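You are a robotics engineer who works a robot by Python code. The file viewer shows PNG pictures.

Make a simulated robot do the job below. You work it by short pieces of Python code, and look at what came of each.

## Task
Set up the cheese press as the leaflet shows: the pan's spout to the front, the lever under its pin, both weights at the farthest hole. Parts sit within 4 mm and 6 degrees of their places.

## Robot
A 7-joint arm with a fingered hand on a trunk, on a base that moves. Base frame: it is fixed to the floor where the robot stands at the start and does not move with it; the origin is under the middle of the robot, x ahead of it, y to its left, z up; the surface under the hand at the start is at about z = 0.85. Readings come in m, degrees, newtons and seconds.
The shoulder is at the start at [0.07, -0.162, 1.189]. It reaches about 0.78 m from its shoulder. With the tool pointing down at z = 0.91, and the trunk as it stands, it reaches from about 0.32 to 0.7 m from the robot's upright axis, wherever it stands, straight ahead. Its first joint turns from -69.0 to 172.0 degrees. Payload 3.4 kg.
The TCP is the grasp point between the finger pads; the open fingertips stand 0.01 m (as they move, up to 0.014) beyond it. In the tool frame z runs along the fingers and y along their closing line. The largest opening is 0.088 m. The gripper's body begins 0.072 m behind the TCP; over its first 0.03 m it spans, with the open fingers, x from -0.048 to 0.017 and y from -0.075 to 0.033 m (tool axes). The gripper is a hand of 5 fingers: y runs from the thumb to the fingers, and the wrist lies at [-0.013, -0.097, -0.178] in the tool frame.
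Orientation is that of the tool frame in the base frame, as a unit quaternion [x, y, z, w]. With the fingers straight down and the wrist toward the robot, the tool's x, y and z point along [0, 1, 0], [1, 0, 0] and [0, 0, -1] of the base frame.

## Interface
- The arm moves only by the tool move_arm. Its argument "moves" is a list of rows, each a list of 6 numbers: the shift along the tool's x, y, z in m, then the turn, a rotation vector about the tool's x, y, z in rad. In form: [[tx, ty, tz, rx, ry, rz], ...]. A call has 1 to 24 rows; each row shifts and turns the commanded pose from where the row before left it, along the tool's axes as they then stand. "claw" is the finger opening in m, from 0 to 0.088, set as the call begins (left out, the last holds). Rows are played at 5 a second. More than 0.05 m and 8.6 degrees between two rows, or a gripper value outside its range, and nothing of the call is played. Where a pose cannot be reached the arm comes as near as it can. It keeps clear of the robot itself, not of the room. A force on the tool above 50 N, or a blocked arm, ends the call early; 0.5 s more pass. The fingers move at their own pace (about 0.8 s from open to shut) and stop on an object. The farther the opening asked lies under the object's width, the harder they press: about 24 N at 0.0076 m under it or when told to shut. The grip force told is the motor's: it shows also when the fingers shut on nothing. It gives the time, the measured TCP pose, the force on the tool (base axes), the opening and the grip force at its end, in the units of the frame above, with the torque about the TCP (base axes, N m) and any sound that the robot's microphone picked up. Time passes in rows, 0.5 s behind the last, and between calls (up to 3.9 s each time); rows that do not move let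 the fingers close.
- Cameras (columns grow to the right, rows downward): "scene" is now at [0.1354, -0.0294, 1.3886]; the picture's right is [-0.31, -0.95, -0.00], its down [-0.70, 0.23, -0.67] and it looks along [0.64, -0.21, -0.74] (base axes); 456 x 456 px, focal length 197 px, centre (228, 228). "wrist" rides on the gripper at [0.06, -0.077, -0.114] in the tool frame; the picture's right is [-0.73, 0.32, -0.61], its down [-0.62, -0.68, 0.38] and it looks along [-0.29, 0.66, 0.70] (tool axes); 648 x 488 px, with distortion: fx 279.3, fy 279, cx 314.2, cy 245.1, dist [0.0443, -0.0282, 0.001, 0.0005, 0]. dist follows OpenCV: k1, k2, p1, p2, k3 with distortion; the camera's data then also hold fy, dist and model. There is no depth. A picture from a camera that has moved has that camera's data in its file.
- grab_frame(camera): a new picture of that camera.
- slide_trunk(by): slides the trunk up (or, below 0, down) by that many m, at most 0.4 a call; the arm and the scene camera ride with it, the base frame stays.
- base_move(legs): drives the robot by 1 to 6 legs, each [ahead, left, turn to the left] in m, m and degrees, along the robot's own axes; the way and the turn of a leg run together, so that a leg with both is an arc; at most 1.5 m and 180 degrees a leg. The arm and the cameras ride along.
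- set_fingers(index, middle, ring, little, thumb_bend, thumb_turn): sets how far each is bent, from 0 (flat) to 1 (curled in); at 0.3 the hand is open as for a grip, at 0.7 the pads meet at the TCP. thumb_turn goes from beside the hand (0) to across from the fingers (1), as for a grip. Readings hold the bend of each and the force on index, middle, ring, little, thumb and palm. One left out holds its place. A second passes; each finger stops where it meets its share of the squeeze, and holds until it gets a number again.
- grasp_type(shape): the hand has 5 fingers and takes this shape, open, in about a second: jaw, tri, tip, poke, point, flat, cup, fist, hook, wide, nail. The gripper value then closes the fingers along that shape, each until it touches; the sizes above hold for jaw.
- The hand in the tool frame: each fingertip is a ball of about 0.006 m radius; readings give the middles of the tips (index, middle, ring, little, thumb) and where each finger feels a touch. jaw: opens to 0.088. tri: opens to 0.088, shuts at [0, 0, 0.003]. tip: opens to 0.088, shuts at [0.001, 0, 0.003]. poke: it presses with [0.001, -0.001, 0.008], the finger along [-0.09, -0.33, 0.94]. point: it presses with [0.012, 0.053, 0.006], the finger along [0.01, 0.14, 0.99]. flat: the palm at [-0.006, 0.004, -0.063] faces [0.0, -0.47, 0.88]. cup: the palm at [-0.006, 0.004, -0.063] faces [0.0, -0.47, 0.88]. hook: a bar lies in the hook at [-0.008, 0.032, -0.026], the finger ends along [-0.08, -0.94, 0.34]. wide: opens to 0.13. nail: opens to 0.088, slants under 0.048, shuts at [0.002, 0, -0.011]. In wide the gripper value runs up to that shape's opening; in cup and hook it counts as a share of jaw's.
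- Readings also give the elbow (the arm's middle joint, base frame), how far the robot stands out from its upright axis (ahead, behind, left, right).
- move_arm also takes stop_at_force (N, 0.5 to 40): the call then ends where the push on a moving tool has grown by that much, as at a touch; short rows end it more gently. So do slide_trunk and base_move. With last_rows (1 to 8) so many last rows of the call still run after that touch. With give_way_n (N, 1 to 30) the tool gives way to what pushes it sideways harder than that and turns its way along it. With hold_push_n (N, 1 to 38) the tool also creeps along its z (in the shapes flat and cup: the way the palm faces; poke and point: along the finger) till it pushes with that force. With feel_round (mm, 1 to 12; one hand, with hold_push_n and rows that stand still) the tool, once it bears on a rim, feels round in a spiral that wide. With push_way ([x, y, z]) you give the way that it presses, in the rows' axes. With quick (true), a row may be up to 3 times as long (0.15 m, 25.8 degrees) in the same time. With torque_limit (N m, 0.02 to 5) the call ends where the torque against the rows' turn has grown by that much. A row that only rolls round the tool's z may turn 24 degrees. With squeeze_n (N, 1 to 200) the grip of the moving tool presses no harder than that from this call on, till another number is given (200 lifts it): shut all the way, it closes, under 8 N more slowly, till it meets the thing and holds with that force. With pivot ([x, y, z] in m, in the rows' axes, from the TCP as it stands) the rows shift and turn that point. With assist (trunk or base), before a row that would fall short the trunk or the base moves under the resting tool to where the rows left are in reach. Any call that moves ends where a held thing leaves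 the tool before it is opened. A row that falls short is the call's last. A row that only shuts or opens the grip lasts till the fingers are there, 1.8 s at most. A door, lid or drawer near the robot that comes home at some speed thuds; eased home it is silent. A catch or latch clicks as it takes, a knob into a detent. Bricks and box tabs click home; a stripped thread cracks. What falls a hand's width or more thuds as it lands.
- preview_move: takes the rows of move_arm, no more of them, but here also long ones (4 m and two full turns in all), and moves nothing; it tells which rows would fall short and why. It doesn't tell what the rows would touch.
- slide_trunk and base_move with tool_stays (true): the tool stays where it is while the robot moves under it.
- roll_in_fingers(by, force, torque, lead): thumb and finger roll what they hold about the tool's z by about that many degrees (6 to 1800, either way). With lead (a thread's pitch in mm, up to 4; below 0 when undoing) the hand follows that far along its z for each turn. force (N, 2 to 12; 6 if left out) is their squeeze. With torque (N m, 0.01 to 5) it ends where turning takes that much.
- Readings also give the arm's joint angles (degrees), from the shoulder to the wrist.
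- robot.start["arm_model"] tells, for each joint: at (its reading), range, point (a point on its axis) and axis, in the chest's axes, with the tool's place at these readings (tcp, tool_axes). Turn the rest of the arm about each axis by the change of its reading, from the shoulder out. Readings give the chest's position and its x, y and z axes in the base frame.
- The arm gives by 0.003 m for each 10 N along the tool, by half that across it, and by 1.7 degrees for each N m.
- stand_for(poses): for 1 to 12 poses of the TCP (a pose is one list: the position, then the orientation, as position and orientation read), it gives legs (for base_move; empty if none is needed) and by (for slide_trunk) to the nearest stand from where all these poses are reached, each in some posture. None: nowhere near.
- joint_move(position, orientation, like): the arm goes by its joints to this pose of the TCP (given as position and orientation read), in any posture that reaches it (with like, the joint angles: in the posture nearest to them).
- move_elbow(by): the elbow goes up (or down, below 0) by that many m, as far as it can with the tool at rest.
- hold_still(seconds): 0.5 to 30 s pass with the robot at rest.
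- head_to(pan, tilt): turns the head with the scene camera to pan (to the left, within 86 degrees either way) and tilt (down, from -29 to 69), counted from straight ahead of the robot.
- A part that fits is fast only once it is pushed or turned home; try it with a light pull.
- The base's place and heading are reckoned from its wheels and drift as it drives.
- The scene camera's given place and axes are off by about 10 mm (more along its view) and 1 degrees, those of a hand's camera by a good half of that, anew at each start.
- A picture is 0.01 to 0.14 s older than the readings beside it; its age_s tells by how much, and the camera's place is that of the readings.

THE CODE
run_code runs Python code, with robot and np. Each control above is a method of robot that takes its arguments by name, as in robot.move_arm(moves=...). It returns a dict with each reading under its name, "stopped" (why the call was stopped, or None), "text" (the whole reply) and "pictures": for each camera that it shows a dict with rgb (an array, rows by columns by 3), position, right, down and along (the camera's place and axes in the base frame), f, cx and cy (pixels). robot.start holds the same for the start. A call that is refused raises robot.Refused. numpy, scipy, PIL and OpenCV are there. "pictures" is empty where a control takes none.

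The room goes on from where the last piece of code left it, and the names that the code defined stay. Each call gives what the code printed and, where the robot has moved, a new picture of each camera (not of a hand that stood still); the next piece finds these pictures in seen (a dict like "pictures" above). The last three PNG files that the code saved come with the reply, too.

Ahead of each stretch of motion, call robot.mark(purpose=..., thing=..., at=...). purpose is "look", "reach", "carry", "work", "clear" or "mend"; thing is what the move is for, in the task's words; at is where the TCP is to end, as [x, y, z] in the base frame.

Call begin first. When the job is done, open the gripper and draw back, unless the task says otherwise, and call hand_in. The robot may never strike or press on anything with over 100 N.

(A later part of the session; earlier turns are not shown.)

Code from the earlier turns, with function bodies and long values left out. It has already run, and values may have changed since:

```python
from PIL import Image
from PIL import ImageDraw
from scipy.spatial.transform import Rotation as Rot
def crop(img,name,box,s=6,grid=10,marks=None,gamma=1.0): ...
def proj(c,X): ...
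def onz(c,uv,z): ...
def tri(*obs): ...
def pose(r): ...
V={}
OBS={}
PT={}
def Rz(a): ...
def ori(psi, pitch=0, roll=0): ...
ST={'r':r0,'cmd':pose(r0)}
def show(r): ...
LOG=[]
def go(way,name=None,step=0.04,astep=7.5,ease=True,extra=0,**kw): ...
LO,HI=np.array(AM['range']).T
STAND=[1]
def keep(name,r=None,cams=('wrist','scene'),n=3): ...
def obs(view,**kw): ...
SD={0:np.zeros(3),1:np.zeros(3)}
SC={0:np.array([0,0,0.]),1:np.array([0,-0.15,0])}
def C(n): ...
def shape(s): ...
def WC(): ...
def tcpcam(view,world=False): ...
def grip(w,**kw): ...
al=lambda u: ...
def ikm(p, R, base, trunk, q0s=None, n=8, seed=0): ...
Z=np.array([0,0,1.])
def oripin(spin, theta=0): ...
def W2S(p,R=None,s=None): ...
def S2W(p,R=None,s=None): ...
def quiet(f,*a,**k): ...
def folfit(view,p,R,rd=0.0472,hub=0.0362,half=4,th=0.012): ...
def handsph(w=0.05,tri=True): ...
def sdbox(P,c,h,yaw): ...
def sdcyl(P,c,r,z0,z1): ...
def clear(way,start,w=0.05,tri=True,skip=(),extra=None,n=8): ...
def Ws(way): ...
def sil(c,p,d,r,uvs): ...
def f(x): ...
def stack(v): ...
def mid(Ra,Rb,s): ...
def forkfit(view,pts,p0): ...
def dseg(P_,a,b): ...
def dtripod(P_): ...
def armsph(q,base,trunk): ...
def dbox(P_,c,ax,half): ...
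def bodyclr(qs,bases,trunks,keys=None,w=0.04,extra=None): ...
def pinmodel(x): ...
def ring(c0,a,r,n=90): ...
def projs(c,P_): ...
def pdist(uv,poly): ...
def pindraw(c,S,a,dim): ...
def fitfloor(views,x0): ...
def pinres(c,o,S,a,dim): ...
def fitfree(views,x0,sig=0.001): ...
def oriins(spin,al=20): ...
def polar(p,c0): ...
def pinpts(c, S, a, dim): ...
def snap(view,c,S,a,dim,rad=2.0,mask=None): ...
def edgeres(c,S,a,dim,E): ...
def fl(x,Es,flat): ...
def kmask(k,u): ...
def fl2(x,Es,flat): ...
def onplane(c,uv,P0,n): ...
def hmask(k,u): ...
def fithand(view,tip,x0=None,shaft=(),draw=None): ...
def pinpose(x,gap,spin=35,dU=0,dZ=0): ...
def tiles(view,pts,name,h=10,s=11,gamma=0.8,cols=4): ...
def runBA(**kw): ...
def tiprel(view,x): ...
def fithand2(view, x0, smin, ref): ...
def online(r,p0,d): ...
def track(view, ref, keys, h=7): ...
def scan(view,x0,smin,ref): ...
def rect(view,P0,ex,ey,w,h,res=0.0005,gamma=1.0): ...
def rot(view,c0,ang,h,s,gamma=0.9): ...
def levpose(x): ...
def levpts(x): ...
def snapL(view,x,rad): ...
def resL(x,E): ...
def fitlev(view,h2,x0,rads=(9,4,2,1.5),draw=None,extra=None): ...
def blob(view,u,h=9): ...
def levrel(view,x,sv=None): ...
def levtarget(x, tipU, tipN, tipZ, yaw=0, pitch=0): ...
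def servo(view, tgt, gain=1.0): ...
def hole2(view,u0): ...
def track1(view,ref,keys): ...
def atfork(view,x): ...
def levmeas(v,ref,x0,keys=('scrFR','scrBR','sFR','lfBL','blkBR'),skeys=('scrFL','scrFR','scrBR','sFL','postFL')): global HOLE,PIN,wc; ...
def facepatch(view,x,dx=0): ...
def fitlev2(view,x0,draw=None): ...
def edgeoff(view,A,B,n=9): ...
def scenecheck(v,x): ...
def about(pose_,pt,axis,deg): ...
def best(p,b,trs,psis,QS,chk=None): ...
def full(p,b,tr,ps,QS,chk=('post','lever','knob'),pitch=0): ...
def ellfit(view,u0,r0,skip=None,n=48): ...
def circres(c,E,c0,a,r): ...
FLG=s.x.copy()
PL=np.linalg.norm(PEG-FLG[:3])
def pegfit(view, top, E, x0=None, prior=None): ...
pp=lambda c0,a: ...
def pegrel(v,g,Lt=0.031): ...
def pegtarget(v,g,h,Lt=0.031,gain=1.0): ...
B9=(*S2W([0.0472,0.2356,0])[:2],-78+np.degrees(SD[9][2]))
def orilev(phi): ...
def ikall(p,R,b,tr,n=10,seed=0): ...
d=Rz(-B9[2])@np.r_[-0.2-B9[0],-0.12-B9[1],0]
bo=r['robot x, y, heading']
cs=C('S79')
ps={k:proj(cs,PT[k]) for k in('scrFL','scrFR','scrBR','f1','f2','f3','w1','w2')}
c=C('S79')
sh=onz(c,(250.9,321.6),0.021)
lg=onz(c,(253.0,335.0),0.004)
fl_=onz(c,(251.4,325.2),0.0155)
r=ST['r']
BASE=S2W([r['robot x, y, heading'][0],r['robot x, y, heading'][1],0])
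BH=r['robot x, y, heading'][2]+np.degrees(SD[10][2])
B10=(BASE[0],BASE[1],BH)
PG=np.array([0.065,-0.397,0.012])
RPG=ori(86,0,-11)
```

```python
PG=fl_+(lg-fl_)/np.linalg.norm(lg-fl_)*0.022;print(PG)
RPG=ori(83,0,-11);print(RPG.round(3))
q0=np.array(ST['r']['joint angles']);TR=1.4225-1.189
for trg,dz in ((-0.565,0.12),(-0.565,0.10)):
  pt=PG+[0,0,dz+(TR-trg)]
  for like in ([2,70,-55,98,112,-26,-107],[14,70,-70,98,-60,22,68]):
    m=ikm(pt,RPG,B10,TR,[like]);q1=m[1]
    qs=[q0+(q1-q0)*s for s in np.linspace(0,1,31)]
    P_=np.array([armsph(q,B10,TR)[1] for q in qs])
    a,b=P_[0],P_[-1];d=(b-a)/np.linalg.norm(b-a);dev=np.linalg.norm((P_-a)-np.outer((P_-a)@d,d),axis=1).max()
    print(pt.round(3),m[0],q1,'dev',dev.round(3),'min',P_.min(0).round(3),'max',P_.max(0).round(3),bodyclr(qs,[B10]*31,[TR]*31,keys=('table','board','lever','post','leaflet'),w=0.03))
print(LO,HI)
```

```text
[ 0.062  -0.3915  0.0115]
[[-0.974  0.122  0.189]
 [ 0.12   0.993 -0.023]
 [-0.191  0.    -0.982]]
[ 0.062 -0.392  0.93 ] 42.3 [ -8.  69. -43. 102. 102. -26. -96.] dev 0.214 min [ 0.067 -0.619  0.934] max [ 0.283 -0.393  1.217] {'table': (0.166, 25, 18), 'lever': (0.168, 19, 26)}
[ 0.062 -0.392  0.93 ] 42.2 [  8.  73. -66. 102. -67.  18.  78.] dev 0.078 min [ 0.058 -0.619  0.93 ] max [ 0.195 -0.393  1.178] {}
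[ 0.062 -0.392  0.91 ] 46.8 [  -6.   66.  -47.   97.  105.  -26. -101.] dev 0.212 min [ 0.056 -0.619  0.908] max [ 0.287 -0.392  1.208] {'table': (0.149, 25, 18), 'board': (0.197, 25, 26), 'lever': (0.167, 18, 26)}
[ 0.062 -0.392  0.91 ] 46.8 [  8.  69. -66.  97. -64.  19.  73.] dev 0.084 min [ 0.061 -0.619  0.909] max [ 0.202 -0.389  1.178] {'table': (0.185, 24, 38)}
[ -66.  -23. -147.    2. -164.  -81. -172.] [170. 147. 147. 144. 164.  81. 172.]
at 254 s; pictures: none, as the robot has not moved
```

```python
HF=PT['f1'].copy();print(HF)
for phi in (0,15,30):
    for tr in (0.1,0.2):
        print(phi,tr,ikall(HF+[0,0,0.09],orilev(phi),B10,tr))
def simj(q0,q1,tr,keys=('table','board','lever','post','leaflet','knob')):
    q0=np.array(q0,float);q1=np.array(q1,float)
    qs=[q0+(q1-q0)*s for s in np.linspace(0,1,31)]
    P_=np.array([armsph(q,B10,tr)[1] for q in qs])
    a,b=P_[0],P_[-1];d=(b-a)/np.linalg.norm(b-a);dev=np.linalg.norm((P_-a)-np.outer((P_-a)@d,d),axis=1).max()
    print('  dev',dev.round(3),'from',a.round(3),'to',b.round(3),'min',P_.min(0).round(3),'max',P_.max(0).round(3),bodyclr(qs,[B10]*31,[tr]*31,keys=keys,w=0.01))
m=ikm(HF+[-0.1,-0.04,0.10],orilev(20),B10,0.2,[[22,32,-43,98,130,57,-3]]);print(m)
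simj([8,69,-66,97,-64,19,73],m[1],0.2)
simj([-6,66,-47,97,105,-26,-101],m[1],0.2)
```

```text
[ 0.4207 -0.2673  1.0968]
0 0.1 [(15.6, [29, -7, -17, 99, 115, 65, -43]), (14.6, [28, -8, -16, 99, -66, -64, 136])]
0 0.2 [(17.9, [23, -2, -23, 87, 108, 63, -21]), (14.0, [23, -3, -21, 87, -73, -61, 158])]
15 0.1 [(14.9, [30, 12, -27, 107, 139, 66, -41]), (11.0, [33, 17, -33, 107, -40, -70, 144])]
15 0.2 [(17.9, [27, 19, -39, 95, 129, 63, -16]), (11.0, [25, 16, -35, 95, -53, -60, 161])]
30 0.1 [(29.7, [24, 7, -10, 110, -18, -47, 113]), (18.4, [38, 34, -42, 110, -24, -60, 154]), (7.4, [41, 36, -47, 110, 157, 62, -22]), (5.2, [85, 44, -107, 110, -16, -76, -161])]
30 0.2 [(25.3, [29, 31, -45, 99, 139, 50, -10]), (25.0, [15, 2, -6, 99, -28, -27, 119]), (15.8, [22, 22, -30, 99, -41, -42, 156]), (10.1, [60, 41, -91, 99, -33, -69, -162])]
(np.float64(19.0), array([  8.,  31., -31., 122., 133.,  62., -21.]), array([ 0.1319, -0.3113,  1.124 ]))
  dev 0.166 from [ 0.061 -0.389  0.875] to [ 0.32  -0.307  1.2  ] min [ 0.061 -0.389  0.875] max [ 0.32  -0.183  1.25 ] {'lever': (0.115, 30, 26)}
  dev 0.093 from [ 0.056 -0.392  0.874] to [ 0.32  -0.307  1.2  ] min [ 0.056 -0.392  0.874] max [ 0.321 -0.264  1.2  ] {'table': (0.151, 9, 26), 'board': (0.142, 10, 26), 'lever': (0.089, 23, 26)}
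at 254 s; pictures: none, as the robot has not moved
```

```python
robot.mark(purpose='mend',thing='peg',at=W2S(PG+[0,0,0.002]).round(3).tolist())
shape('tri')
pt=PG+[0,0,0.115+0.79]
ps,Rs=W2S(pt,RPG)
r=robot.joint_move(position=ps.tolist(),orientation=Rot.from_matrix(Rs).as_quat().tolist(),like=[12,69,-70,97,-60,19,68]);ST['r']=r;ST['cmd']=(ps,Rs);show(r)
if not r['stopped']:
    r=robot.slide_trunk(by=-0.4);ST['r']=r;ST['cmd']=pose(r);show(r)
keep('81')
```

```text
t 255.3 p [ 0.136  -0.6147  1.1759] err mm [-2.4 -0.7  0. ] deg [ 0.1 -0.1 -0.1] F [0.2, 0.9, -0.5] T [0.05, 0.01, -0.02] w 0.0836 g 0.1 ff [0.0, 0.0, 0.0, 0.1, 0.1, 0.0] stopped None
   q [112.9, 107.0, -122.2, 115.3, -131.5, 54.6, -130.7] elbow [-0.2208, -0.583, 1.3807] chest [-0.2276, -0.1213, 1.4221]
[[0.0059, 0.0457, 0.0031], [-0.0082, 0.0447, 0.0041], [-0.021, -0.0051, -0.0501], [-0.0299, -0.0076, -0.0541], [0.0001, -0.0475, 0.0013]]
t 259.2 p [ 0.0378 -0.3843  0.9163] err mm [ 0.2 -0.8 -0.2] deg [-0.   0.1 -0. ] F [0.4, 0.8, -0.3] T [0.01, 0.02, 0.01] w 0.0879 g 0.1 ff [0.2, 0.0, 0.0, 0.1, 0.0, 0.1] stopped None
   q [14.4, 71.5, -74.0, 99.4, -61.6, 16.1, 72.7] elbow [-0.1276, -0.5649, 1.3011] chest [-0.2265, -0.1216, 1.4227]
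t 264.5 p [ 0.0377 -0.383   0.5182] err mm [0. 0. 0.] deg [0. 0. 0.] F [1.0, 0.5, 1.1] T [0.01, 0.02, -0.02] w 0.0879 g 0.1 ff [0.1, 0.1, 0.0, 0.0, 0.0, 0.1] stopped None
   q [12.8, 71.1, -72.2, 99.0, -62.0, 16.6, 72.6] elbow [-0.1277, -0.5627, 0.901] chest [-0.227, -0.1195, 1.0239]
at 265 s; pictures: scene, wrist
```

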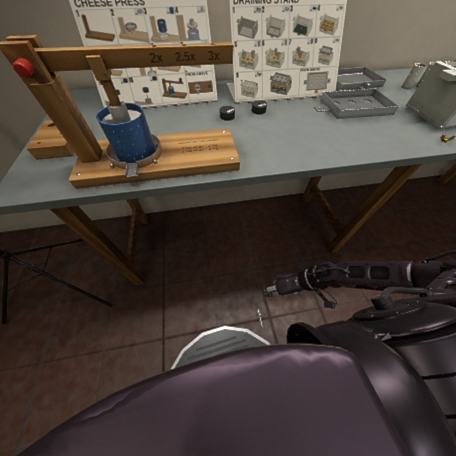

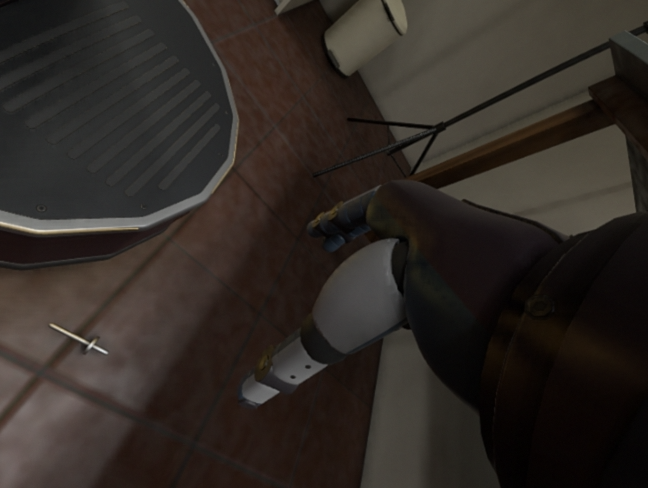

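```python
crop(V['W81']['rgb'],'a.png',(40,310,120,370),12,grid=10)
c=C('W81')
print(proj(c,[sh,fl_,lg]))
print(onz(c,(107.5,353),0.021),onz(c,(91,344),0.0155),onz(c,(50,324.5),0.004))
```

```text
[[104.5711 354.4108]
 [ 91.3568 346.5805]
 [ 54.0094 324.9971]]
[ 0.1091 -0.3949  0.021 ] [ 0.0806 -0.3914  0.0155] [ 0.0164 -0.3873  0.004 ]
at 265 s; pictures: a.png
```

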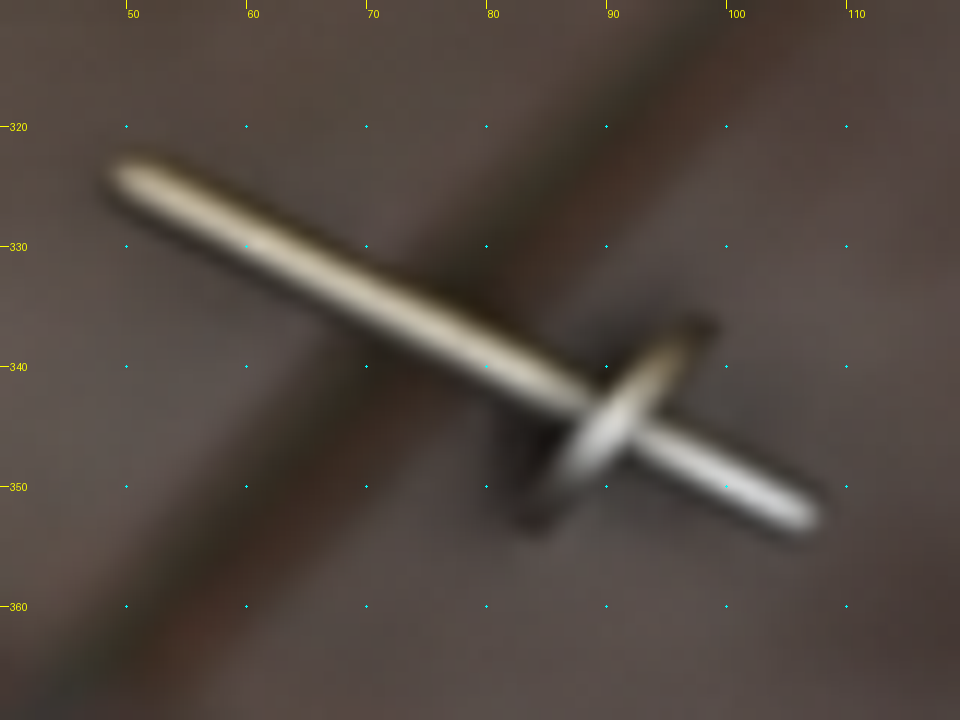

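```python
r=robot.slide_trunk(by=-0.4);ST['r']=r;ST['cmd']=pose(r);show(r)
keep('82')
c=C('W82');print(proj(c,[sh,fl_,lg]))
u=proj(c,fl_).round().astype(int)
crop(V['W82']['rgb'],'a.png',(u[0]-110,u[1]-70,u[0]+60,u[1]+50),6,grid=10)
```

```text
t 269.8 p [ 0.039  -0.3831  0.1173] err mm [0. 0. 0.] deg [0. 0. 0.] F [-0.3, 0.7, -0.9] T [0.01, -0.01, 0.0] w 0.0879 g 0.0 ff [0.0, 0.0, 0.1, 0.2, 0.0, 0.1] stopped None
   q [13.2, 71.5, -72.5, 99.5, -62.3, 16.5, 73.2] elbow [-0.1283, -0.5665, 0.5023] chest [-0.2274, -0.1194, 0.6217]
[[245.4261 346.0457]
 [221.5852 329.4864]
 [150.6756 281.0129]]
at 270 s; pictures: scene, wrist, a.png
```

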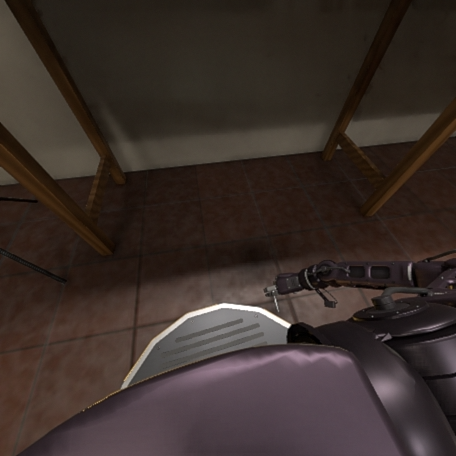

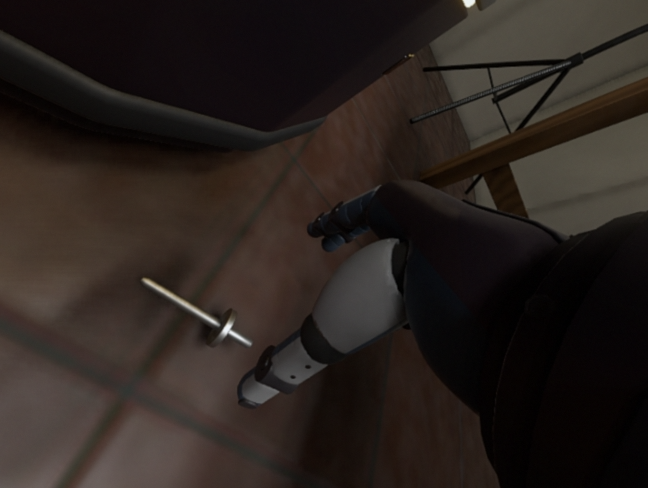

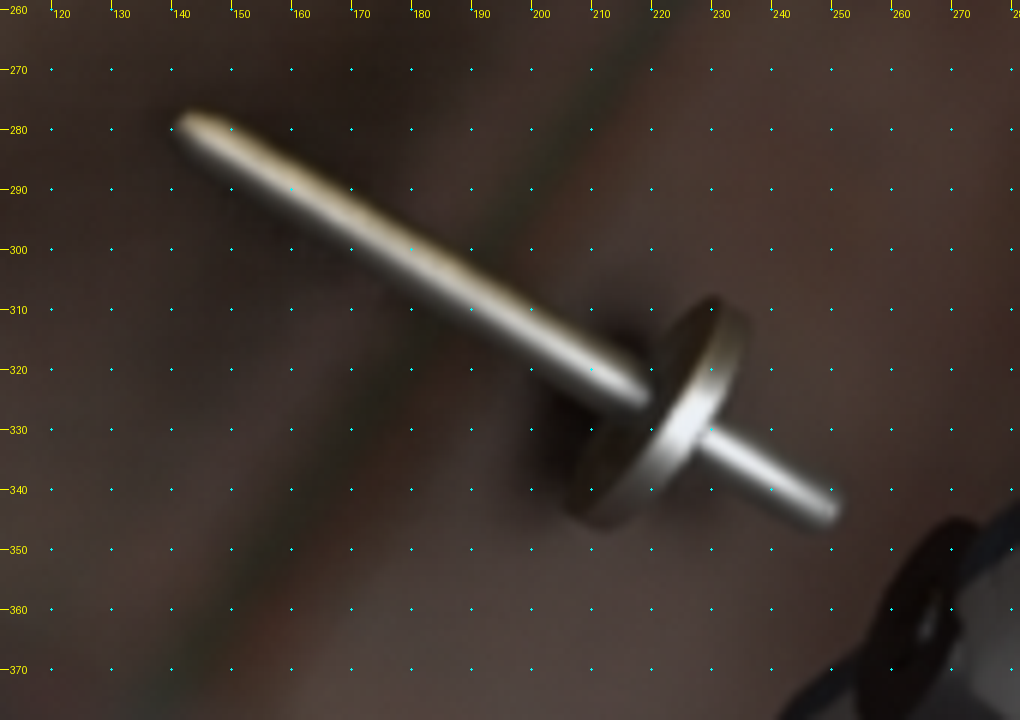

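```python
c=C('W82');c1=C('W81')
print(tri((c,(141.5,278.5)),(c1,(48.7,323.7))),tri((c,(250.3,344.3)),(c1,(107.3,352.8))),tri((c,(221,327.2)),(c1,(90.8,344.9))))
print(onz(c,(141.5,278.5),0.003),onz(c,(221,327.2),0.0152),onz(c,(250.3,344.3),0.0205))
print(PL,FLG)
# overlay of a model
def pegmodel(root,d):
    d=d/np.linalg.norm(d);a=np.cross(d,Z);a/=np.linalg.norm(a) if np.linalg.norm(a)>0.1 else 1
    if np.linalg.norm(np.cross(d,Z))<0.1: a=np.cross(d,[1,0,0]);a/=np.linalg.norm(a)
    b=np.cross(d,a);t=np.linspace(0,2*np.pi,40);circ=np.outer(np.cos(t),a)+np.outer(np.sin(t),b)
    return [root+circ*0.0155,root-d*0.005+circ*0.0155,root+d*PL+circ*0.0025,root+d*(PL-0.004)+circ*0.0039,root+circ*0.0039,root-d*0.031+circ*0.0039,root+np.outer(np.linspace(-0.031,PL,20),d)]
def overlay(view,curves,box,s=8,name='a.png',gamma=0.7,cam=None):
    c=C(view) if cam is None else cam
    crop(V[view]['rgb'],name,box,s,grid=10,gamma=gamma);im=Image.open(name).convert('RGB');d=ImageDraw.Draw(im)
    for cu in curves:
        for u in np.atleast_2d(proj(c,cu)):
            X=(u[0]-box[0]+0.5)*s;Y=(u[1]-box[1]+0.5)*s;d.ellipse([X-1,Y-1,X+1,Y+1],fill=(0,255,0))
    im.save(name)
lg2=onz(c,(141.5,278.5),0.003);rt=onz(c,(218.2,325.6),0.0148);dP=(lg2-rt)/np.linalg.norm(lg2-rt);print(rt,dP,np.linalg.norm(lg2-rt))
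overlay('W82',pegmodel(rt,dP),(130,265,265,355),8)
print(tcpcam('W82',True)[0],S2W(*ST['cmd'])[0])
```

```text
(array([ 0.0147, -0.3873,  0.0044]), [array([-0.4, -0.6]), array([0.2, 0.3])]) (array([ 0.1083, -0.3955,  0.0237]), [array([ 0. , -0.8]), array([-0.1,  0.4])]) (array([ 0.0812, -0.3932,  0.0167]), [array([-0. , -0.7]), array([-0. ,  0.3])])
[ 0.0154 -0.3871  0.003 ] [ 0.0822 -0.3932  0.0152] [ 0.1106 -0.3951  0.0205]
0.06441991476634211 [0.5879 0.166  0.891  0.0155]
[ 0.0796 -0.393   0.0148] [-0.9795  0.0909 -0.18  ] 0.06556189117423356
[ 0.0626 -0.3907  0.1179] [ 0.0633 -0.3911  0.1173]
at 270 s; pictures: a.png
```

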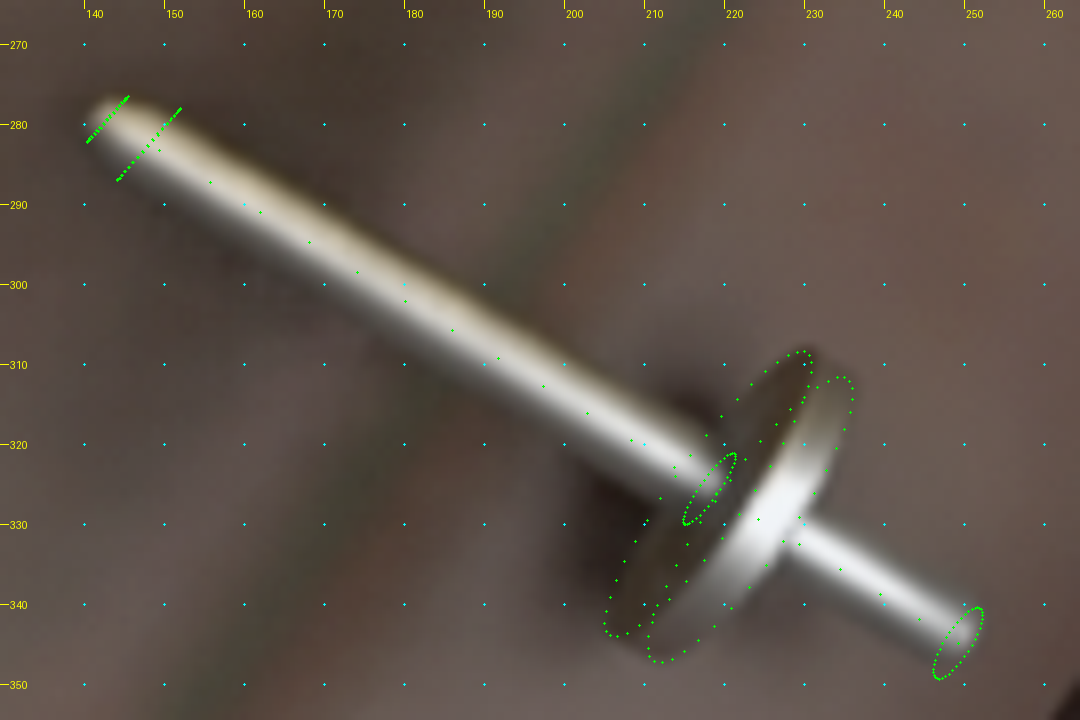

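```python
last=None
for r in LOG:
    if r.get('shape')=='tri' and r['width']<0.035:
        t=np.array(r['fingertips'])
        print(r['time'],r['width'],r['grip_force'],r['finger forces'],t[[0,1,4]].tolist(),[ (k,r[k]) for k in r if 'touch' in k])
```

```text
', [[0.0047, 0.0162, 0.0032], [-0.0082, 0.0182, 0.003], None, None, [0.0003, -0.0169, 0.0018]])]
62.7 0.0262 19.7 [6.8, 10.8, 0.1, 0.1, 17.4, 0.1] [[0.0079, 0.0179, 0.003], [-0.0077, 0.0212, 0.0028], [0.0001, -0.0209, 0.0016]] [('touch', [[0.006, 0.0147, 0.003], [-0.0072, 0.0181, 0.0027], None, None, [0.0002, -0.0182, 0.0017]])]
72.6 0.0276 24.0 [11.4, 11.9, 0.1, 0.0, 23.1, 0.0] [[0.007, 0.0213, 0.0037], [-0.0061, 0.0211, 0.0037], [0.0002, -0.0235, 0.0023]] [('touch', [[0.0076, 0.0176, 0.0034], [-0.0057, 0.0183, 0.0035], None, None, [-0.0002, -0.0201, 0.0024]])]
74.9 0.0268 24.1 [11.3, 11.9, 0.1, 0.0, 23.3, 0.0] [[0.007, 0.0213, 0.0037], [-0.0061, 0.0211, 0.0037], [0.0002, -0.0235, 0.0023]] [('touch', [[0.0071, 0.0184, 0.0042], [-0.006, 0.018, 0.0036], None, None, [0.0004, -0.0198, 0.0034]])]
78.6 0.0253 23.6 [11.4, 12.9, 0.1, 0.1, 24.2, 0.0] [[0.0069, 0.0215, 0.0043], [-0.0084, 0.0209, 0.0024], [0.0, -0.0228, 0.0017]] [('touch', [[0.0076, 0.0175, 0.0045], [-0.0079, 0.0187, 0.0033], None, None, [-0.0015, -0.0194, 0.0007]])]
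79.5 0.0253 24.3 [11.3, 13.1, 0.0, 0.1, 24.2, 0.0] [[0.0069, 0.0215, 0.0043], [-0.0084, 0.0209, 0.0024], [0.0, -0.0228, 0.0017]] [('touch', [[0.0072, 0.0177, 0.004], [-0.0078, 0.0179, 0.0023], None, None, [-0.0005, -0.02, 0.002]])]
81.9 0.0256 24.0 [12.2, 12.3, 0.0, 0.0, 24.6, 0.1] [[0.007, 0.0208, 0.0024], [-0.0084, 0.0209, 0.0024], [-0.0006, -0.0246, 0.0019]] [('touch', [[0.0068, 0.0176, 0.0027], [-0.0081, 0.0186, 0.0029], None, None, [-0.0013, -0.0199, 0.002]])]
83.1 0.0255 23.6 [12.8, 12.4, 0.1, 0.0, 23.5, 0.0] [[0.007, 0.0208, 0.0024], [-0.0084, 0.0209, 0.0024], [-0.0006, -0.0246, 0.0019]] [('touch', [[0.0066, 0.0182, 0.0031], [-0.0084, 0.0173, 0.0032], None, None, [-0.0014, -0.0205, 0.0022]])]
92.5 0.0146 21.4 [0.6, 1.2, 0.0, 0.0, 1.9, 0.0] [[0.0079, 0.0124, 0.0029], [-0.0068, 0.0111, 0.0041], [0.0001, -0.0185, 0.0033]] [('touch', [[0.0053, 0.007, 0.0031], [-0.0055, 0.007, 0.0041], None, None, [-0.001, -0.0134, 0.0028]])]
94.7 0.0097 22.5 [12.6, 11.4, 0.0, 0.0, 19.6, 0.0] [[0.0123, 0.0097, 0.0031], [-0.0054, 0.0097, 0.0032], [-0.0022, -0.0135, 0.0017]] [('touch', [[0.0099, 0.0075, 0.0024], [-0.004, 0.0081, 0.0051], None, None, [0.0002, -0.0115, 0.0017]])]
96.1 0.0 16.5 [0.0, 0.1, 0.0, 0.1, 0.1, 0.0] [[0.0079, 0.0043, 0.0043], [-0.0063, 0.0016, 0.0025], [0.0007, -0.004, 0.0019]] []
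135.1 0.016 6.8 [3.9, 2.8, 0.0, 0.0, 6.6, 0.1] [[0.0074, 0.0126, 0.0029], [-0.0064, 0.0141, 0.0031], [0.0001, -0.0157, 0.0033]] [('touch', [[0.0074, 0.0084, 0.0033], [-0.0074, 0.0106, 0.0042], None, None, [-0.0007, -0.0123, 0.0035]])]
150.4 0.0143 5.2 [3.3, 1.8, 0.0, 0.0, 4.9, 0.1] [[0.009, 0.0134, 0.0043], [-0.0076, 0.0138, 0.0042], [0.0001, -0.0157, 0.0033]] [('touch', [[0.0078, 0.0089, 0.0033], [-0.007, 0.0097, 0.0037], None, None, [0.0017, -0.012, 0.003]])]
161.6 0.0152 4.2 [2.7, 1.8, 0.0, 0.1, 4.4, 0.0] [[0.009, 0.0134, 0.0043], [-0.0076, 0.0138, 0.0042], [0.0001, -0.0157, 0.0033]] [('touch', [[0.0083, 0.009, 0.0028], [-0.0069, 0.0098, 0.0033], None, None, [0.0, -0.0117, 0.0035]])]
163.2 0.0155 5.2 [3.7, 1.6, 0.0, 0.0, 5.1, 0.0] [[0.009, 0.0134, 0.0043], [-0.0068, 0.0135, 0.003], [0.0001, -0.0157, 0.0033]] [('touch', [[0.0081, 0.0099, 0.0026], [-0.0069, 0.0094, 0.004], None, None, [0.0009, -0.0123, 0.0028]])]
164.6 0.0155 5.1 [3.8, 1.6, 0.0, 0.0, 5.1, 0.0] [[0.009, 0.0134, 0.0043], [-0.0068, 0.0135, 0.003], [0.0001, -0.0157, 0.0033]] [('touch', [[0.0083, 0.0096, 0.0032], [-0.0069, 0.0089, 0.0042], None, None, [0.0004, -0.0129, 0.0022]])]
165.2 0.0155 4.9 [3.8, 1.5, 0.0, 0.0, 5.2, 0.1] [[0.009, 0.0134, 0.0043], [-0.0068, 0.0135, 0.003], [0.0001, -0.0157, 0.0033]] [('touch', [[0.0079, 0.0087, 0.0027], [-0.0068, 0.0093, 0.004], None, None, [0.0009, -0.012, 0.0035]])]
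166.7 0.0155 4.9 [3.6, 1.6, 0.0, 0.0, 5.1, 0.0] [[0.009, 0.0134, 0.0043], [-0.0068, 0.0135, 0.003], [0.0001, -0.0157, 0.0033]] [('touch', [[0.0076, 0.0094, 0.0027], [-0.0081, 0.0089, 0.0049], None, None, [-0.0008, -0.0117, 0.0035]])]
169.9 0.0155 4.9 [3.9, 1.5, 0.1, 0.1, 5.0, 0.0] [[0.009, 0.0134, 0.0043], [-0.0068, 0.0135, 0.003], [0.0001, -0.0157, 0.0033]] [('touch', [[0.0079, 0.0092, 0.0031], [-0.0065, 0.0089, 0.0036], None, None, [0.0009, -0.0121, 0.0026]])]
171.7 0.0156 5.3 [3.9, 2.0, 0.0, 0.0, 4.8, 0.0] [[0.009, 0.0134, 0.0043], [-0.0068, 0.0135, 0.003], [0.0001, -0.0157, 0.0033]] [('touch', [[0.0076, 0.0086, 0.0029], [-0.0073, 0.0095, 0.0043], None, None, [0.0008, -0.0123, 0.0027]])]
173.1 0.0326 0.1 [0.0, 0.0, 0.0, 0.0, 0.0, 0.0] [[0.0065, 0.0233, 0.0043], [-0.0073, 0.0222, 0.0032], [-0.0002, -0.024, 0.0031]] []
174.3 0.0322 0.2 [0.0, 0.1, 0.0, 0.0, 0.1, 0.1] [[0.0065, 0.0233, 0.0043], [-0.0073, 0.0222, 0.0032], [-0.0003, -0.0228, 0.0029]] []
175.8 0.0 5.1 [0.0, 0.0, 0.1, 0.1, 0.0, 0.0] [[0.0081, 0.0025, 0.003], [-0.0074, 0.0032, 0.0032], [0.0002, -0.005, 0.0032]] []
178.2 0.0 5.3 [3.0, 0.1, 0.0, 0.0, 0.0, 0.0] [[0.0064, 0.0003, 0.0039], [-0.0075, 0.0009, 0.0033], [-0.0002, -0.0051, 0.0027]] [('touch', [[0.0119, 0.0049, -0.01], None, None, None, None])]
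180.3 0.0 5.3 [0.0, 0.0, 0.0, 0.1, 0.1, 0.0] [[0.0064, 0.0003, 0.0039], [-0.0075, 0.0009, 0.0033], [-0.0002, -0.0051, 0.0027]] []
195.6 0.0128 16.2 [7.5, 5.4, 0.1, 0.1, 13.1, 0.0] [[0.0071, 0.0105, 0.0037], [-0.0076, 0.0112, 0.0031], [0.0008, -0.0143, 0.0016]] [('touch', [[0.0067, 0.0076, 0.0039], [-0.0066, 0.008, 0.0029], None, None, [-0.0007, -0.0096, 0.0017]])]
196.7 0.0104 15.8 [8.0, 7.2, 0.0, 0.0, 15.3, 0.0] [[0.0071, 0.0105, 0.0037], [-0.0078, 0.0106, 0.0034], [-0.0004, -0.0143, 0.0015]] [('touch', [[0.0074, 0.0083, 0.0044], [-0.0081, 0.0076, 0.003], None, None, [-0.0019, -0.0091, 0.0016]])]
202.9 0.0097 15.5 [9.6, 6.4, 0.1, 0.1, 15.9, 0.1] [[0.008, 0.0101, 0.0044], [-0.0071, 0.0108, 0.0038], [-0.0004, -0.0154, 0.0031]] [('touch', [[0.0082, 0.0071, 0.004], [-0.0066, 0.0075, 0.003], None, None, [-0.0007, -0.0104, 0.0031]])]
207.8 0.0108 16.0 [8.8, 7.9, 0.0, 0.0, 16.5, 0.0] [[0.0079, 0.0101, 0.0038], [-0.0086, 0.0113, 0.0037], [-0.0013, -0.0141, 0.0021]] [('touch', [[0.0075, 0.0072, 0.0035], [-0.0086, 0.0079, 0.0028], None, None, [-0.0008, -0.0115, 0.0024]])]
208.9 0.0104 15.6 [8.2, 6.9, 0.1, 0.0, 15.0, 0.0] [[0.007, 0.0108, 0.0038], [-0.007, 0.0126, 0.0039], [-0.0013, -0.0141, 0.0021]] [('touch', [[0.0061, 0.0073, 0.0037], [-0.0084, 0.0079, 0.0032], None, None, [-0.0023, -0.0098, 0.0022]])]
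209.9 0.0104 15.8 [9.4, 6.5, 0.0, 0.0, 16.0, 0.0] [[0.0086, 0.0096, 0.0041], [-0.0077, 0.0108, 0.0034], [-0.0004, -0.0137, 0.0015]] [('touch', [[0.0083, 0.0067, 0.0029], [-0.0078, 0.0077, 0.0028], None, None, [-0.0003, -0.0108, 0.0032]])]
211.8 0.0103 15.8 [9.4, 6.4, 0.0, 0.0, 15.9, 0.1] [[0.0086, 0.0096, 0.0041], [-0.0077, 0.0108, 0.0034], [0.0004, -0.0148, 0.0019]] [('touch', [[0.0082, 0.0072, 0.0032], [-0.0072, 0.0079, 0.0031], None, None, [0.0001, -0.0108, 0.0031]])]
214.0 0.0103 16.1 [9.5, 6.3, 0.0, 0.0, 15.8, 0.1] [[0.0086, 0.0096, 0.0041], [-0.0077, 0.0108, 0.0034], [0.0004, -0.0148, 0.0019]] [('touch', [[0.0082, 0.0067, 0.0034], [-0.0066, 0.0079, 0.0029], None, None, [0.0006, -0.0103, 0.0029]])]
216.5 0.0105 15.9 [10.3, 6.4, 0.0, 0.0, 16.6, 0.0] [[0.0081, 0.0098, 0.0029], [-0.0077, 0.0108, 0.0034], [-0.0007, -0.0152, 0.0035]] [('touch', [[0.0076, 0.0065, 0.0029], [-0.0065, 0.0064, 0.0028], None, None, [0.0004, -0.0108, 0.0024]])]
217.3 0.0105 16.3 [10.1, 6.0, 0.0, 0.0, 16.2, 0.0] [[0.0081, 0.0098, 0.0029], [-0.007, 0.0109, 0.0031], [-0.0007, -0.0152, 0.0035]] [('touch', [[0.0085, 0.0063, 0.0032], [-0.0085, 0.0066, 0.0031], None, None, [-0.0002, -0.011, 0.0033]])]
219.3 0.0105 15.9 [10.2, 6.1, 0.0, 0.1, 16.2, 0.0] [[0.0081, 0.0098, 0.0029], [-0.007, 0.0109, 0.0031], [-0.0007, -0.0152, 0.0035]] [('touch', [[0.008, 0.006, 0.0031], [-0.0085, 0.0063, 0.0025], None, None, [-0.0001, -0.011, 0.003]])]
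219.9 0.0105 16.3 [10.2, 6.2, 0.1, 0.1, 16.1, 0.1] [[0.0081, 0.0098, 0.0029], [-0.007, 0.0109, 0.0031], [-0.0007, -0.0152, 0.0035]] [('touch', [[0.008, 0.0065, 0.0031], [-0.0075, 0.0073, 0.0031], None, None, [0.0001, -0.0115, 0.003]])]
at 270 s; pictures: none, as the robot has not moved
```

```python
def pegGrip(root,d,s=0.0195,zr=0.0022,yr=-0.0005):
    x=d/np.linalg.norm(d);y=np.cross(-Z,x);y/=np.linalg.norm(y);z=np.cross(x,y);R=np.array([x,y,z]).T
    return root+x*s-z*zr-y*yr,R
rt=onz(c,(218.2,325.6),0.0158);lg2=onz(c,(141.5,278.5),0.004);dP=(lg2-rt)/np.linalg.norm(lg2-rt)
G=pegGrip(rt,dP);print(G)
pc,Rc=servo('W82',G)
r=go(Ws([(pc+[0,0,0.016],Rc)]),'83',step=0.03,claw=0.03,extra=1)
print(r['fingertips'])
overlay('W83',pegmodel(rt,dP),(150,190,370,350),5)
```

```text
(array([ 0.0597, -0.391 ,  0.0144]), array([[-0.9793,  0.0927,  0.1801],
       [ 0.0912,  0.9957, -0.0168],
       [-0.1808, -0.    , -0.9835]]))
t 271.7 p [ 0.0349 -0.3859  0.0309] err mm [-1.1 -2.5  1.1] deg [-0.1 -0.1  0.1] F [0.5, 0.1, 0.1] T [0.01, -0.01, -0.01] w 0.0294 g 0.1 ff [0.0, 0.0, 0.0, 0.0, 0.0, 0.0] stopped None
   q [6.3, 55.6, -63.2, 75.0, -52.7, 26.2, 51.8] elbow [-0.1316, -0.5213, 0.4302] chest [-0.2274, -0.1194, 0.6217]
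   > joints allow a turn about the tool's z of: [60.0, -160.0]
[[0.0067, 0.0199, 0.0039], [-0.0076, 0.0212, 0.0026], [-0.0214, -0.006, -0.047], [-0.0299, -0.0072, -0.0516], [0.0001, -0.0215, 0.0037]]
at 272 s; pictures: scene, wrist, a.png
```

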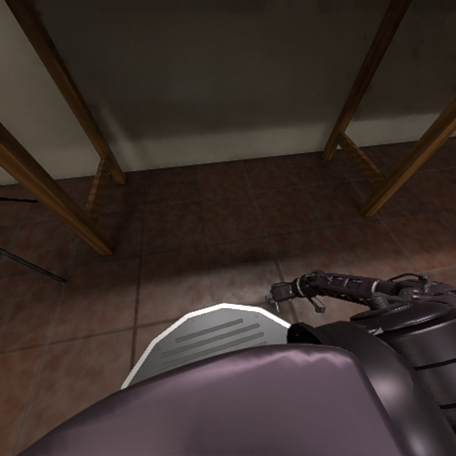

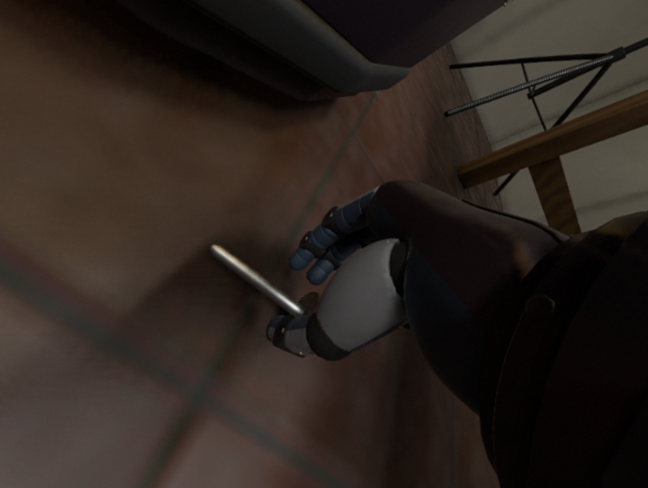

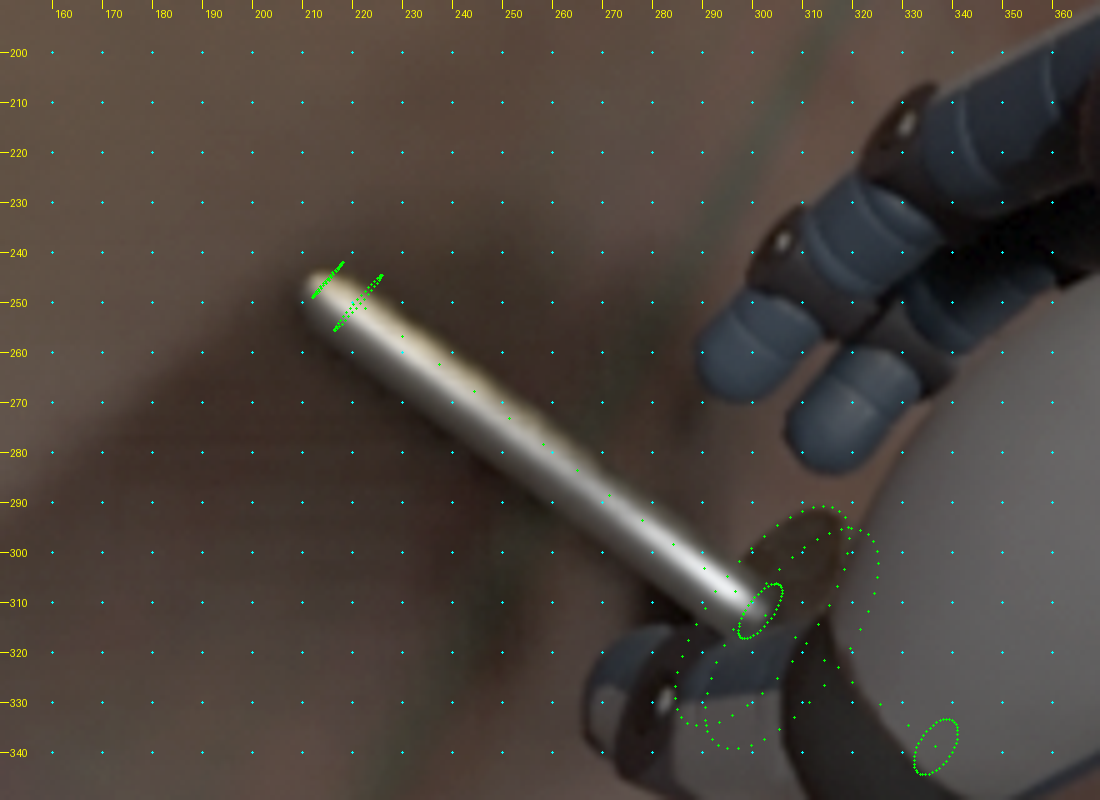

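```python
c3=C('W83')
print(tri((c,(141.5,278.5)),(c3,(211.3,247.0)),(c1,(48.7,323.7))))
print(tri((c,(218.2,325.6)),(c3,(300.8,312.3))))
print(tri((c,(230.3,307.8)),(c3,(314.5,291.6))))
pw,Rw=tcpcam('W83',True);print(pw,S2W(*pose(ST['r']))[0])
t=np.array(ST['r']['fingertips'])
def ballc(cam,X,r):
    v=X-cam['position'];v/=np.linalg.norm(v);a=np.cross(v,Z+0.1);a/=np.linalg.norm(a);b=np.cross(v,a);th=np.linspace(0,2*np.pi,30);return X+r*(np.outer(np.cos(th),a)+np.outer(np.sin(th),b))
overlay('W83',[ballc(c3,pw+Rw@t[i],0.0058) for i in (0,1,4)]+pegmodel(rt,dP),(200,230,340,350),8,gamma=0.5)
```

```text
(array([ 0.0154, -0.3866,  0.0001]), [array([-1. ,  0.3]), array([-0.1, -1.4]), array([0.6, 0.3])])
(array([ 0.08  , -0.3929,  0.0141]), [array([0. , 0.1]), array([-0. , -0.2])])
(array([ 0.08  , -0.3783,  0.0202]), [array([0.2, 0.6]), array([-0.2, -0.8])])
[ 0.0598 -0.3947  0.0302] [ 0.0593 -0.3939  0.0309]
at 272 s; pictures: a.png
```

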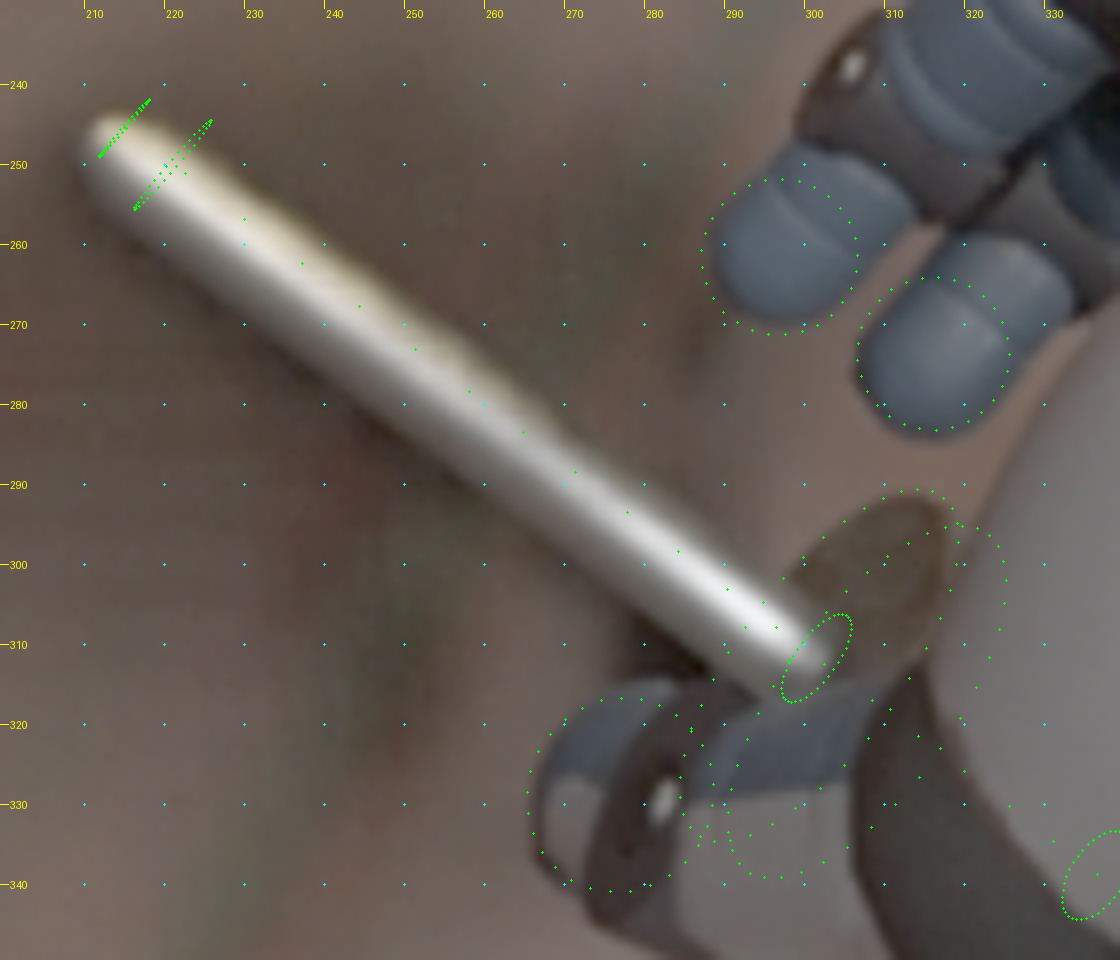

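```python
dz=0.0302-0.03055
A=onz(c3,(240,268.5),0.0152+dz-0.185*0.047);Bp=onz(c3,(280,298.0),0.0152+dz-0.185*0.0165)
dP=(A-Bp)/np.linalg.norm(A-Bp);rt=onz(c3,(300.3,313.0),0.0152+dz);print(A,Bp,rt,dP,(A-rt)@dP,(Bp-rt)@dP)
rt=Bp-dP*((Bp-rt)@dP)
G=pegGrip(rt,dP);print(G)
pc,Rc=servo('W83',G);print(pc-S2W(*ST['cmd'])[0])
r=go(Ws([(pc,Rc)]),'84',step=0.01,stop_at_force=4)
print(r['fingertips'],tcpcam('W84',True)[0],S2W(*pose(r))[0],G[0])
c4=C('W84');pw,Rw=tcpcam('W84',True);t=np.array(r['fingertips'])
overlay('W84',[ballc(c4,pw+Rw@t[i],0.0058) for i in (0,1,4)]+pegmodel(rt,dP),(210,220,350,350),8,gamma=0.5)
```

```text
[ 0.0343 -0.3904  0.0062] [ 0.0632 -0.3928  0.0118] [ 0.0793 -0.394   0.0149] [-0.9784  0.0801 -0.1906] 0.045982680027050936 0.01637330985524599
(array([ 0.0598, -0.392 ,  0.0134]), array([[-0.9784,  0.0816,  0.1899],
       [ 0.0801,  0.9967, -0.0155],
       [-0.1906, -0.    , -0.9817]]))
[-0.      0.0027 -0.0169]
t 272.8 p [ 0.035  -0.3808  0.0124] err mm [-1.  -0.1 -0.5] deg [0.4 0.1 0.1] F [0.1, -0.5, -0.3] T [-0.02, -0.02, 0.05] w 0.0302 g 0.0 ff [0.0, 0.1, 0.1, 0.1, 0.0, 0.1] stopped None
   q [5.2, 51.5, -60.8, 69.1, -51.0, 28.6, 46.5] elbow [-0.1311, -0.5045, 0.4143] chest [-0.2274, -0.1194, 0.6217]
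   > joints allow a turn about the tool's z of: [50.0, -160.0]
[[0.0073, 0.0215, 0.0025], [-0.0076, 0.0212, 0.0026], [-0.0214, -0.006, -0.047], [-0.0299, -0.0072, -0.0516], [0.0003, -0.0224, 0.0034]] [ 0.0591 -0.3901  0.0125] [ 0.0593 -0.3888  0.0124] [ 0.0598 -0.392   0.0134]
at 273 s; pictures: scene, wrist, a.png
```

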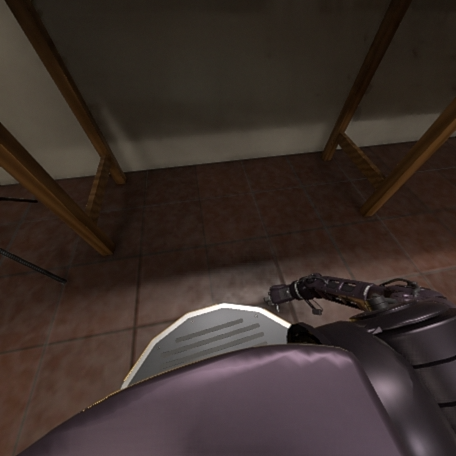

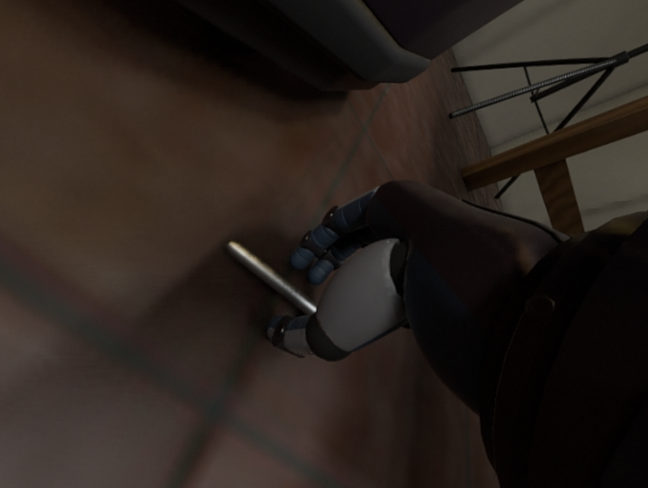

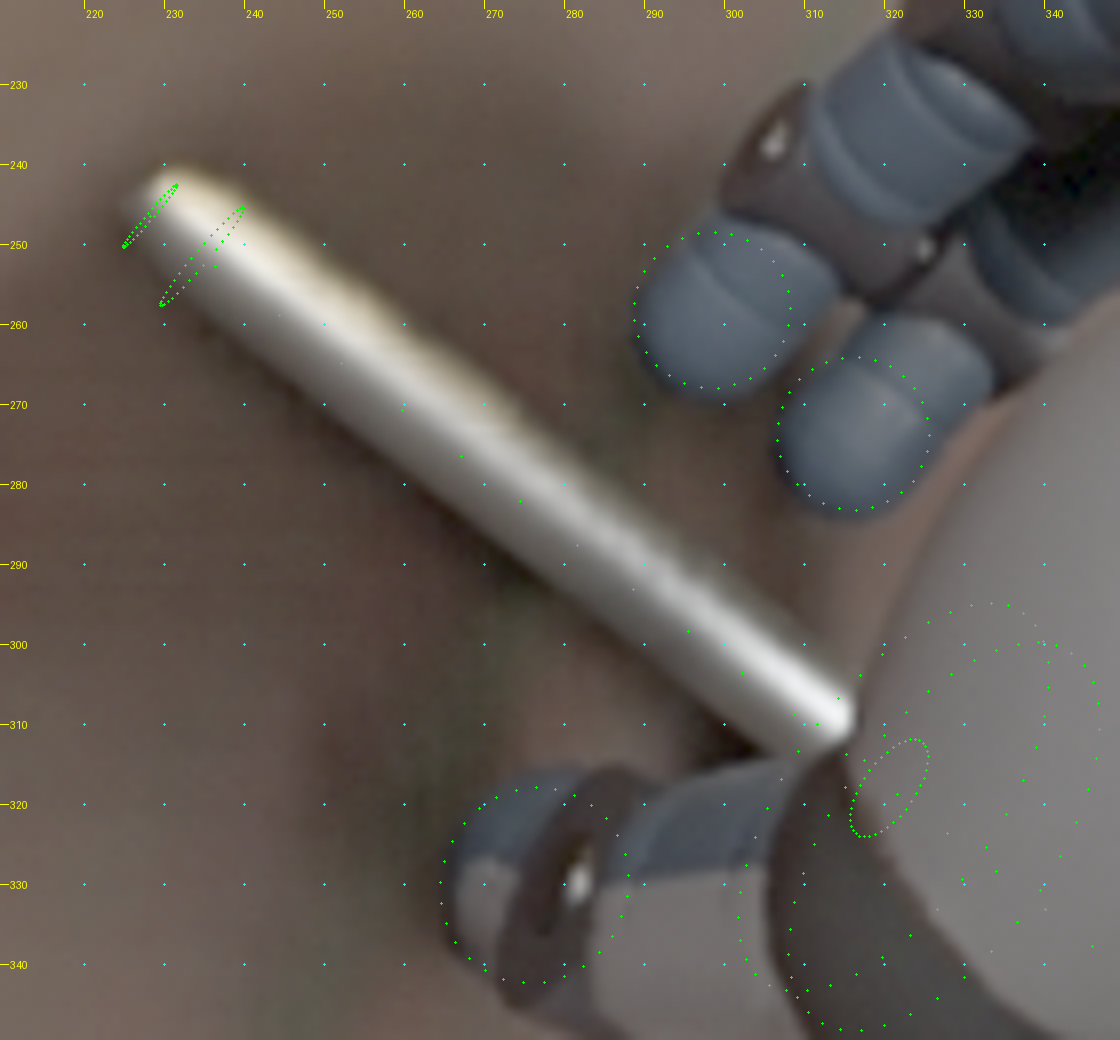

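```python
pc,Rc=S2W(*ST['cmd'])
r=go(Ws([(pc+[0,-0.001,0.0012],Rc)]))
r=grip(0.0,squeeze_n=4)
print(r.get('touch'))
keep('85',n=2)
def rodview(view,name='a.png',extra=[]):
    cc=C(view);pw,Rw=tcpcam(view,True);t=np.array(ST['r']['fingertips'])
    ax=np.array([pw+Rw@np.array([x,-0.0005,0.003]) for x in np.linspace(-0.02,0.045,14)])
    overlay(view,[ballc(cc,pw+Rw@t[i],0.0058) for i in (0,1,4)]+[ax]+extra,(210,220,350,350),8,gamma=0.5,name=name)
rodview('W85');print(tcpcam('W85',True)[0])
```

```text
t 273.4 p [ 0.0365 -0.3826  0.0135] err mm [ 0.5 -0.9 -0.6] deg [ 0.4 -0.   0.1] F [0.4, -1.0, 0.1] T [0.01, -0.04, 0.0] w 0.0302 g 0.0 ff [0.0, 0.0, 0.1, 0.1, 0.0, 0.0] stopped None
   q [5.3, 51.7, -60.8, 69.1, -51.0, 28.8, 46.6] elbow [-0.1312, -0.5062, 0.4155] chest [-0.2274, -0.1194, 0.6217]
   > joints allow a turn about the tool's z of: [50.0, -160.0]
t 274.9 p [ 0.0365 -0.3826  0.0134] err mm [ 0.5 -0.9 -0.7] deg [ 0.4 -0.   0.1] F [0.0, -0.1, 0.2] T [-0.05, -0.02, -0.01] w 0.0009 g 4.1 ff [2.2, 1.6, 0.1, 0.0, 3.8, 0.0] stopped None
   q [5.3, 51.7, -60.8, 69.1, -51.0, 28.8, 46.5] elbow [-0.1312, -0.5062, 0.4155] chest [-0.2274, -0.1194, 0.6217]
   > mean force: [0.04, -0.06, -0.06]
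   > touch: [[0.0064, 0.0022, 0.003], [-0.0077, 0.0046, 0.0019], -, -, [-0.0001, -0.004, 0.0015]]
   > joints allow a turn about the tool's z of: [50.0, -160.0]
   tips [[0.0082, 0.0068, 0.0041], [-0.0081, 0.0082, 0.0034], [-0.0209, -0.0063, -0.0481], [-0.0315, -0.0061, -0.0529], [0.0005, -0.009, 0.0026]] [0.67, 0.68, 0.96, 0.97, 0.69, 1.0]
[[0.0064, 0.0022, 0.003], [-0.0077, 0.0046, 0.0019], None, None, [-0.0001, -0.004, 0.0015]]
[ 0.0595 -0.3913  0.0127]
at 275 s; pictures: scene, wrist, a.png
```

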